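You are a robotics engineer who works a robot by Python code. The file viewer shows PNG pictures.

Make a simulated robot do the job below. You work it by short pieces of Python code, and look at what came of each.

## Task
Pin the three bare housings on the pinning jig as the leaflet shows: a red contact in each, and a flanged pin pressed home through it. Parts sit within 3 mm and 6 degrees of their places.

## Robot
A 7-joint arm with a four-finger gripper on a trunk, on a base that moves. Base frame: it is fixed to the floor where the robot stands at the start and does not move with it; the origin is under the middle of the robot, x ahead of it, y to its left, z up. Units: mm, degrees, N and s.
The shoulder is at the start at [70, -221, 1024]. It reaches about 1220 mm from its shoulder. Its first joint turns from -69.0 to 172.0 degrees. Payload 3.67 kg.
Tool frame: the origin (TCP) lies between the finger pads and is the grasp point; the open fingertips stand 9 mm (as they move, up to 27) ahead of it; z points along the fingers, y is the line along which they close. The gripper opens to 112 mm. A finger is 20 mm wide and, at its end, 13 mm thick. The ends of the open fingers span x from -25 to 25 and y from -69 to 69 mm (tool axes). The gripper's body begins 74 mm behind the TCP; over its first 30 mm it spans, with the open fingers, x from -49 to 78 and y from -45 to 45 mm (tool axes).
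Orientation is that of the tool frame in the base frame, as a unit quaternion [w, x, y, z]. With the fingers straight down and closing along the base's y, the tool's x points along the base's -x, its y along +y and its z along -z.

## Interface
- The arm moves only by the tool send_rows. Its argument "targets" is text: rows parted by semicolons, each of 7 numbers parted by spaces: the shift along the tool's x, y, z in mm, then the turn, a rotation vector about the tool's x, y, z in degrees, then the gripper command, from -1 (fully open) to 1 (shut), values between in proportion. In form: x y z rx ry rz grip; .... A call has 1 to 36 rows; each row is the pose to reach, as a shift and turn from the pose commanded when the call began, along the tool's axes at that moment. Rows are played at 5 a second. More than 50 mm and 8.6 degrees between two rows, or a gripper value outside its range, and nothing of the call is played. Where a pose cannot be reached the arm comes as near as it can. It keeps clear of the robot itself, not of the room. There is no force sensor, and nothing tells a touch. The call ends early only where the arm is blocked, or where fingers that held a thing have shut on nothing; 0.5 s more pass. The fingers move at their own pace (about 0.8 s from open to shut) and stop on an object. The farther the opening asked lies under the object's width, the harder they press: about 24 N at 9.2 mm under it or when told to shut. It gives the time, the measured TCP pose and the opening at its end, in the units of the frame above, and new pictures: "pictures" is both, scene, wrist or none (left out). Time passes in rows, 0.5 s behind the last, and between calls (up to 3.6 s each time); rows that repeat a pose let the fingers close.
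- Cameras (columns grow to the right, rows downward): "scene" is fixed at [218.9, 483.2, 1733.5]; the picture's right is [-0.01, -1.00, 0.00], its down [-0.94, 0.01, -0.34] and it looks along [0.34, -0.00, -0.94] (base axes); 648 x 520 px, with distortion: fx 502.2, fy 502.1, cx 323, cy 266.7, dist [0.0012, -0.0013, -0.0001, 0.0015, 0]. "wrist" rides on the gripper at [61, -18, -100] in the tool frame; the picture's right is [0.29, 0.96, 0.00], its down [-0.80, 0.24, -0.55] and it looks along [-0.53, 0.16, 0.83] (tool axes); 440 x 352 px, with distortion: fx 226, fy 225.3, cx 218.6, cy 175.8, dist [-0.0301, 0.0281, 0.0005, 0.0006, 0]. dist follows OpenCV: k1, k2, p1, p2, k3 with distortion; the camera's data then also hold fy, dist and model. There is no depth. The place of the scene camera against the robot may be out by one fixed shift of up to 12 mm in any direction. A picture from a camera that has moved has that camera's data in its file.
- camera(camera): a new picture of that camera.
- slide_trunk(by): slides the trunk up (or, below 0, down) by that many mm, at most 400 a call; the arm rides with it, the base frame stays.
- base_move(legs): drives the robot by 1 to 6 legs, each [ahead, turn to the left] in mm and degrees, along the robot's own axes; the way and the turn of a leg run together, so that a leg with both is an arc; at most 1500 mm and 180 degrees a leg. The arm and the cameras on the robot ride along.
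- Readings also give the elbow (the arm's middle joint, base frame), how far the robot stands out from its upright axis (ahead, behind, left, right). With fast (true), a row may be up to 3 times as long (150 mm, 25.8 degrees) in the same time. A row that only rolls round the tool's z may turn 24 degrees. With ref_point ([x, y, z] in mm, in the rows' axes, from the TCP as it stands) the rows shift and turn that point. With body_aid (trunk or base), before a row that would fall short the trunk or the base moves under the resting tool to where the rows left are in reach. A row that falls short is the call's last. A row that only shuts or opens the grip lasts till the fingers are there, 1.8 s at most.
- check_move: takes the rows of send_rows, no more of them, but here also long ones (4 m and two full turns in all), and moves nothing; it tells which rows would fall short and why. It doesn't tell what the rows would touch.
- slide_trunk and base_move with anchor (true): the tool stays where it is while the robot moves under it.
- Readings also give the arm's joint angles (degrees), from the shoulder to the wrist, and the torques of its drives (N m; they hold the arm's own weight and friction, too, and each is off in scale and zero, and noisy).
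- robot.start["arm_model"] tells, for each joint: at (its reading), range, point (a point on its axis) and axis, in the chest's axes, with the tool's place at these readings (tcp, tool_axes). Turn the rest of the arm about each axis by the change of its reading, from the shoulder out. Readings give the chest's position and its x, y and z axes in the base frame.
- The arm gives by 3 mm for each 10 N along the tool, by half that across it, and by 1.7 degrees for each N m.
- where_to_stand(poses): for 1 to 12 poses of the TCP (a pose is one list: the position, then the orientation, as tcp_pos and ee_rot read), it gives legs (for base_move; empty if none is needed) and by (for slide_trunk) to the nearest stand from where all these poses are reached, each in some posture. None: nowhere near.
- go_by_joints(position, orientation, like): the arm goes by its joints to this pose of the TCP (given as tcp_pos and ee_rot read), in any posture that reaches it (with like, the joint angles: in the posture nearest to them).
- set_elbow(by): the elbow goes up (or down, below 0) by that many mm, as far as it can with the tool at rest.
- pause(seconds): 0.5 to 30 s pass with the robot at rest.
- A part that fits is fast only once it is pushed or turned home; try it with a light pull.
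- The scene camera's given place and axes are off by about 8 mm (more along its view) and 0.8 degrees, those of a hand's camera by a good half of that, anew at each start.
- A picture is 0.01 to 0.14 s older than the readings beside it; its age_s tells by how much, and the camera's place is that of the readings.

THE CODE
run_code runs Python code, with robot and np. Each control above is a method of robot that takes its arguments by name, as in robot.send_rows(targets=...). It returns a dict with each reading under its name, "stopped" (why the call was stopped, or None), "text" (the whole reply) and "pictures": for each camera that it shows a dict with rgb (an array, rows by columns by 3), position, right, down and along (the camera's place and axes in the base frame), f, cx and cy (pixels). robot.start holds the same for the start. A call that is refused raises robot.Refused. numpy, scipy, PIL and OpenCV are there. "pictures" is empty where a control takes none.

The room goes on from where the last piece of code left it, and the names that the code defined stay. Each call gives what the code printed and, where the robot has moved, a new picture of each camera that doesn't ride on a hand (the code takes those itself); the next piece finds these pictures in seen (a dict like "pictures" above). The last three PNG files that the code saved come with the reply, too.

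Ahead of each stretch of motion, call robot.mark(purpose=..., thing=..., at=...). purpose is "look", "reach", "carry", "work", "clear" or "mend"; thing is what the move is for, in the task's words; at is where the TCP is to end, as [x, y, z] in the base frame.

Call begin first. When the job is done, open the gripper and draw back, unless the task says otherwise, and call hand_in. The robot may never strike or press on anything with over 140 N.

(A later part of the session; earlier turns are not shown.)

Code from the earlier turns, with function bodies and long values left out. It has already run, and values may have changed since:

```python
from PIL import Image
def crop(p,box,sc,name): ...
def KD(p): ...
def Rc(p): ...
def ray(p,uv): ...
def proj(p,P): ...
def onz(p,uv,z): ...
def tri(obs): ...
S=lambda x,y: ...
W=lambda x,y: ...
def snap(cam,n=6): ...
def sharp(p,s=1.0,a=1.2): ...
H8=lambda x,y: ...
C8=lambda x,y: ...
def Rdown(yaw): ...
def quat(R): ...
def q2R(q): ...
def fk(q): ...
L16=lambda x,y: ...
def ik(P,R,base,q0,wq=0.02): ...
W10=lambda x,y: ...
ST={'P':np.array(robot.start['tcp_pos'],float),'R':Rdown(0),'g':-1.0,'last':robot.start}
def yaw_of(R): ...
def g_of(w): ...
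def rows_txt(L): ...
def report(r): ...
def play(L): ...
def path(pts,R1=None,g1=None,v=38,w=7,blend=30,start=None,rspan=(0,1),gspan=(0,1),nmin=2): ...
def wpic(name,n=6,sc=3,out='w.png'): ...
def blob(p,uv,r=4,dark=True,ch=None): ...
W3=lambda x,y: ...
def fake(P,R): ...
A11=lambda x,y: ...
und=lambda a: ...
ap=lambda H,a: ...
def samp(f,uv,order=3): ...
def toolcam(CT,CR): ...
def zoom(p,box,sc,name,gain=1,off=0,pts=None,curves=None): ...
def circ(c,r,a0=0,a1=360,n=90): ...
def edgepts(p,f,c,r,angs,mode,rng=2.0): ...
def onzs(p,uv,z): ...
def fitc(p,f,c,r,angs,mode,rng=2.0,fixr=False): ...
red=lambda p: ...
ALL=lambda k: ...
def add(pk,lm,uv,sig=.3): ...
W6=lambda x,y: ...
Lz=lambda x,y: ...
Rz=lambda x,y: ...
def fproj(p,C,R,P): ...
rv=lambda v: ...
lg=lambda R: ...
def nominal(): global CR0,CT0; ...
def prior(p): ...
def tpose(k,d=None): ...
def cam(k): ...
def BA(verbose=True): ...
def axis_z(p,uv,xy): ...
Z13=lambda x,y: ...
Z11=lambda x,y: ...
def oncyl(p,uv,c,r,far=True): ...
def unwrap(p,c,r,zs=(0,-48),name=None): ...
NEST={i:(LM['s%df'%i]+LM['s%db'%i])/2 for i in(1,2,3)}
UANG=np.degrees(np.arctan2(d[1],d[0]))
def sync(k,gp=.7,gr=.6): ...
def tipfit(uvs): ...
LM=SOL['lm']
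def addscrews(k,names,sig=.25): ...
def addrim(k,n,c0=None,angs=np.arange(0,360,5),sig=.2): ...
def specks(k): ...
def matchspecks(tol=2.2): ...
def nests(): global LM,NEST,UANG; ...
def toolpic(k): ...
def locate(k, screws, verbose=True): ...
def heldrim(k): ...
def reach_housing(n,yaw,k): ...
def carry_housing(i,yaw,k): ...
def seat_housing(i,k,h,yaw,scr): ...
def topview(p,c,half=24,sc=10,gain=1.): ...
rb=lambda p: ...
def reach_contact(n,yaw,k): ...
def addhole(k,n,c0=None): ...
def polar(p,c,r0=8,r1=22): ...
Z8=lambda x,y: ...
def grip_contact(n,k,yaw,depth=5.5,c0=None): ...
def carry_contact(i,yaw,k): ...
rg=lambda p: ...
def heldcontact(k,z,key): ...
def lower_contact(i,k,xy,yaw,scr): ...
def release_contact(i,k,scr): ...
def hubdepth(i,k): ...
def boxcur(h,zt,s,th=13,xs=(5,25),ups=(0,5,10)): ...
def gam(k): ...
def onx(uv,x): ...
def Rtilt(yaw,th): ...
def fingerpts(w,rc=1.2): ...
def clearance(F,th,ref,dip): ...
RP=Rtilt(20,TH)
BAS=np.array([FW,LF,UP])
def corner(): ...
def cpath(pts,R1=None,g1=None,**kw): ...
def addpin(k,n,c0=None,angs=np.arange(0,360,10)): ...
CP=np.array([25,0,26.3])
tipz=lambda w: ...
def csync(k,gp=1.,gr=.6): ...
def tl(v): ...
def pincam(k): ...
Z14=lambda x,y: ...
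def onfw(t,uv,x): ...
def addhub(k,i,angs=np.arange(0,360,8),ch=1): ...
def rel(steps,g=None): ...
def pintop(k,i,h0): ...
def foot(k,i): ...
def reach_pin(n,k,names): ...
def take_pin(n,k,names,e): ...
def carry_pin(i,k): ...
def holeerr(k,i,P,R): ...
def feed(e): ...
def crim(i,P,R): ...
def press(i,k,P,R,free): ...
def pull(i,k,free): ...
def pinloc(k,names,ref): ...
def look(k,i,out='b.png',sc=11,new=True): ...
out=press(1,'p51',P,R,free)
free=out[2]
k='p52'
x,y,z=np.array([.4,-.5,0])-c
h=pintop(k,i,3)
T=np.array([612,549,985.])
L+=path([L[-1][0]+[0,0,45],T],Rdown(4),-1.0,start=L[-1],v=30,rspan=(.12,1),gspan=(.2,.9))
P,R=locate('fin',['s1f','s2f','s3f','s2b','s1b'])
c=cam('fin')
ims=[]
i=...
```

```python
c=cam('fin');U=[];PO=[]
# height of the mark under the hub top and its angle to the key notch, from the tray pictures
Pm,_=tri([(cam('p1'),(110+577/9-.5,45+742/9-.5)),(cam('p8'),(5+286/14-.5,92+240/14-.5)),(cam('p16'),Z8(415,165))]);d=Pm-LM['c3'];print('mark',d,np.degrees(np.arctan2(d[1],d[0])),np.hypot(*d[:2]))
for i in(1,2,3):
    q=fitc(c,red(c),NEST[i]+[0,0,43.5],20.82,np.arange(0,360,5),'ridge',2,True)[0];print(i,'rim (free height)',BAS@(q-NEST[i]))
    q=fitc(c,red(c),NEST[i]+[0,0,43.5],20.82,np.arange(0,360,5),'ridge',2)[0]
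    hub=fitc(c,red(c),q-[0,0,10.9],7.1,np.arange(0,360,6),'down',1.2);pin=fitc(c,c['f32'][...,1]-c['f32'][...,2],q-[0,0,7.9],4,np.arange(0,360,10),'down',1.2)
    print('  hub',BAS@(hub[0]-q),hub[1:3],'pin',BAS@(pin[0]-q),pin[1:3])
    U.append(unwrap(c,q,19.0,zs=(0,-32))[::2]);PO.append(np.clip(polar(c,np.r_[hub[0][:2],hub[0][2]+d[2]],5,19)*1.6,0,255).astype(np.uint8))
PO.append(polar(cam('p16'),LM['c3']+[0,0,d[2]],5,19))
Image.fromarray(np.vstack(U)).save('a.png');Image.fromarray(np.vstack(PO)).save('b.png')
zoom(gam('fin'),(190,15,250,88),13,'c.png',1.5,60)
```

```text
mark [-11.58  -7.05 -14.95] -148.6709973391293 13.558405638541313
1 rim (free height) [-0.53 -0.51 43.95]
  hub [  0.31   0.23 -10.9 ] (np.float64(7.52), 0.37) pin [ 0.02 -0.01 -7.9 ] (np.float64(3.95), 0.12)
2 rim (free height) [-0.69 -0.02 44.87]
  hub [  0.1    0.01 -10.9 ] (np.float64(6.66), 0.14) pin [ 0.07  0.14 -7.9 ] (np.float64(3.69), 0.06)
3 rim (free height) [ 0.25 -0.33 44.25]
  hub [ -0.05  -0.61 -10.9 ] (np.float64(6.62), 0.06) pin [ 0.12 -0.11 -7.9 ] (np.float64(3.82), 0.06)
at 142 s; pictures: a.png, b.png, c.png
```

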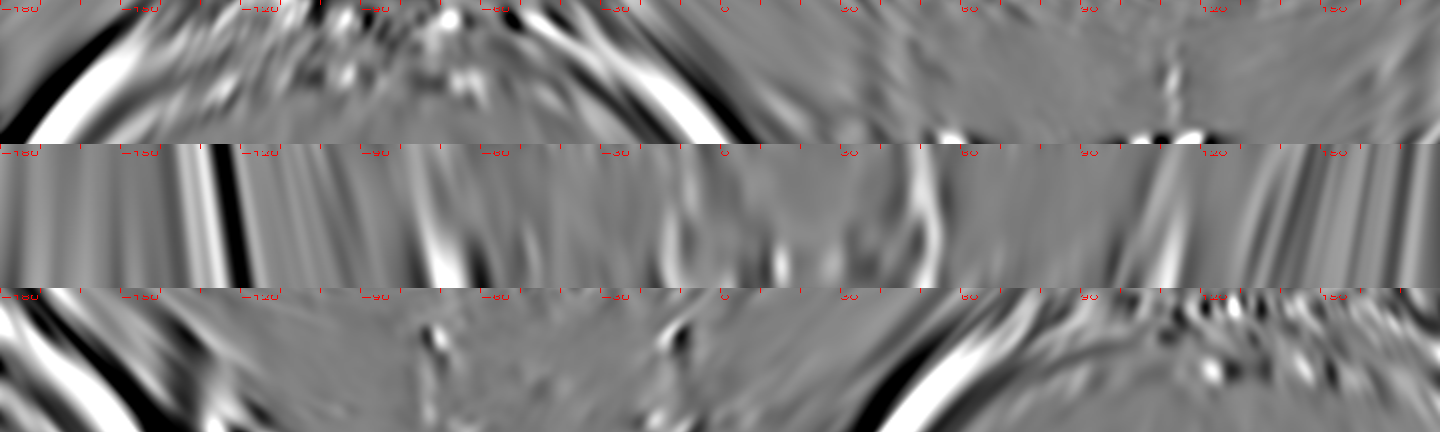

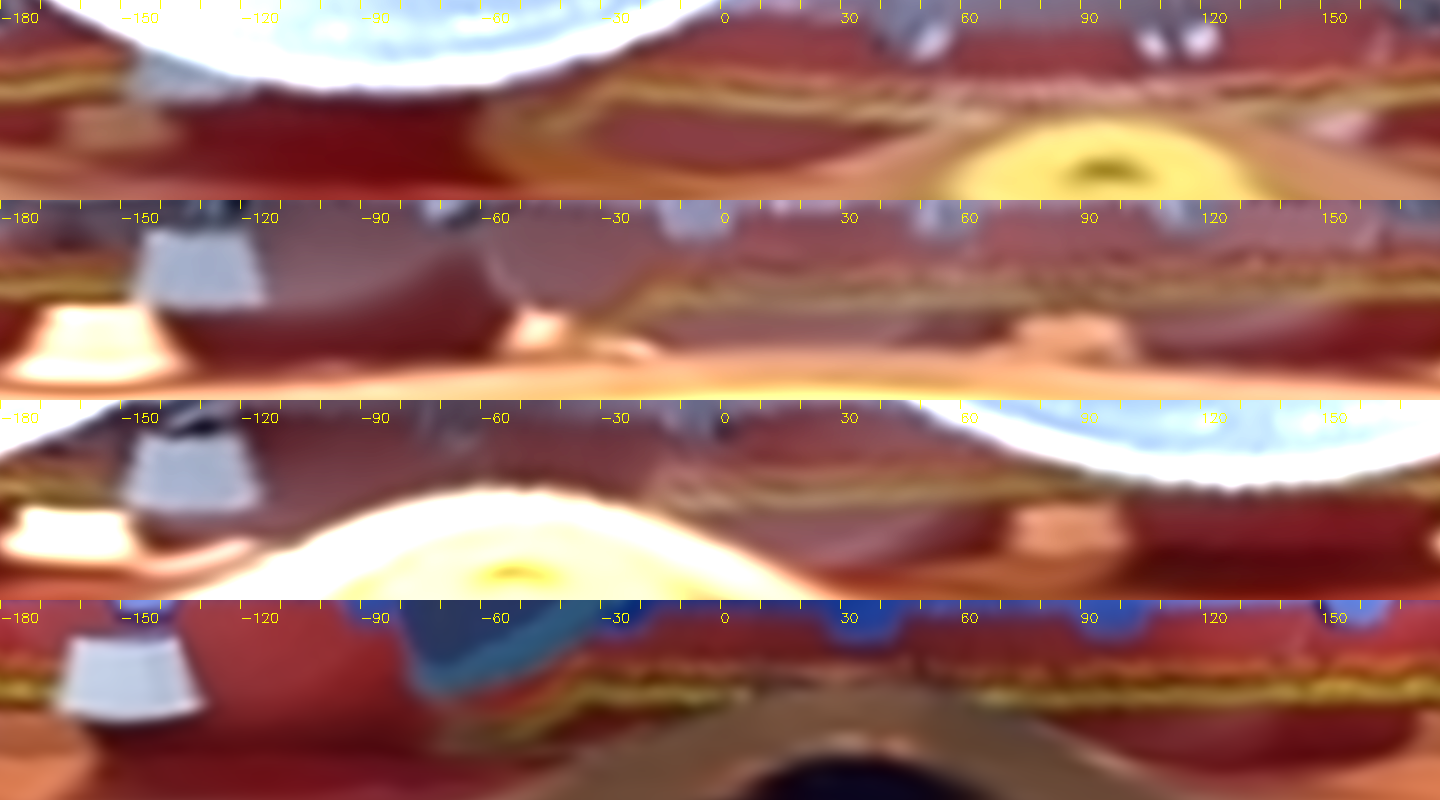

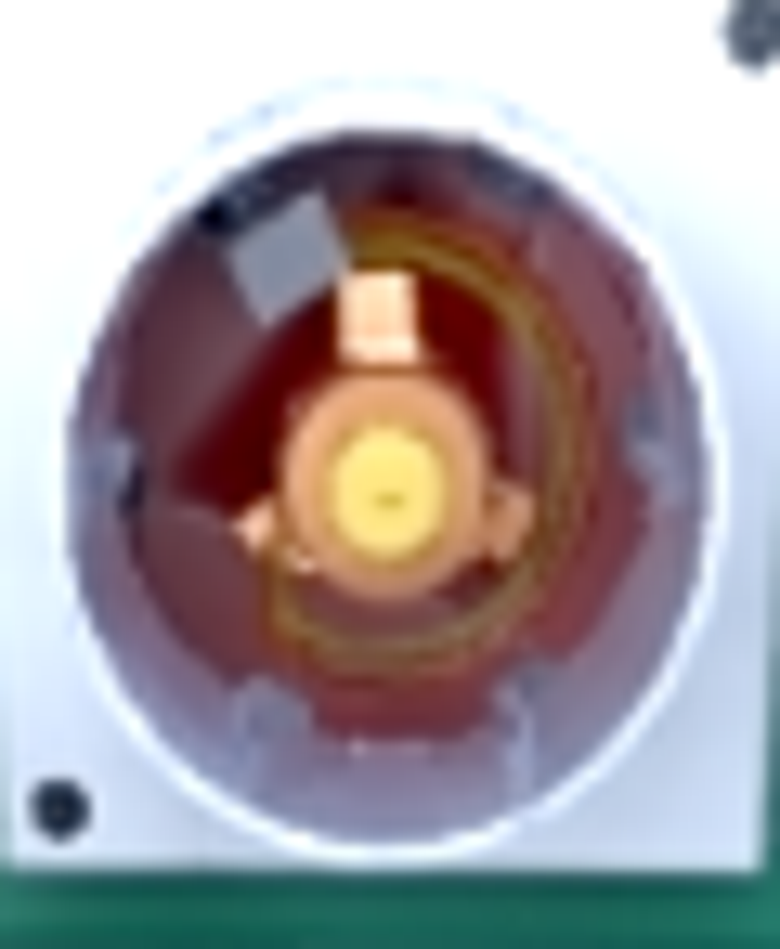

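Request:
hand_in()

```text
Handed in.
```

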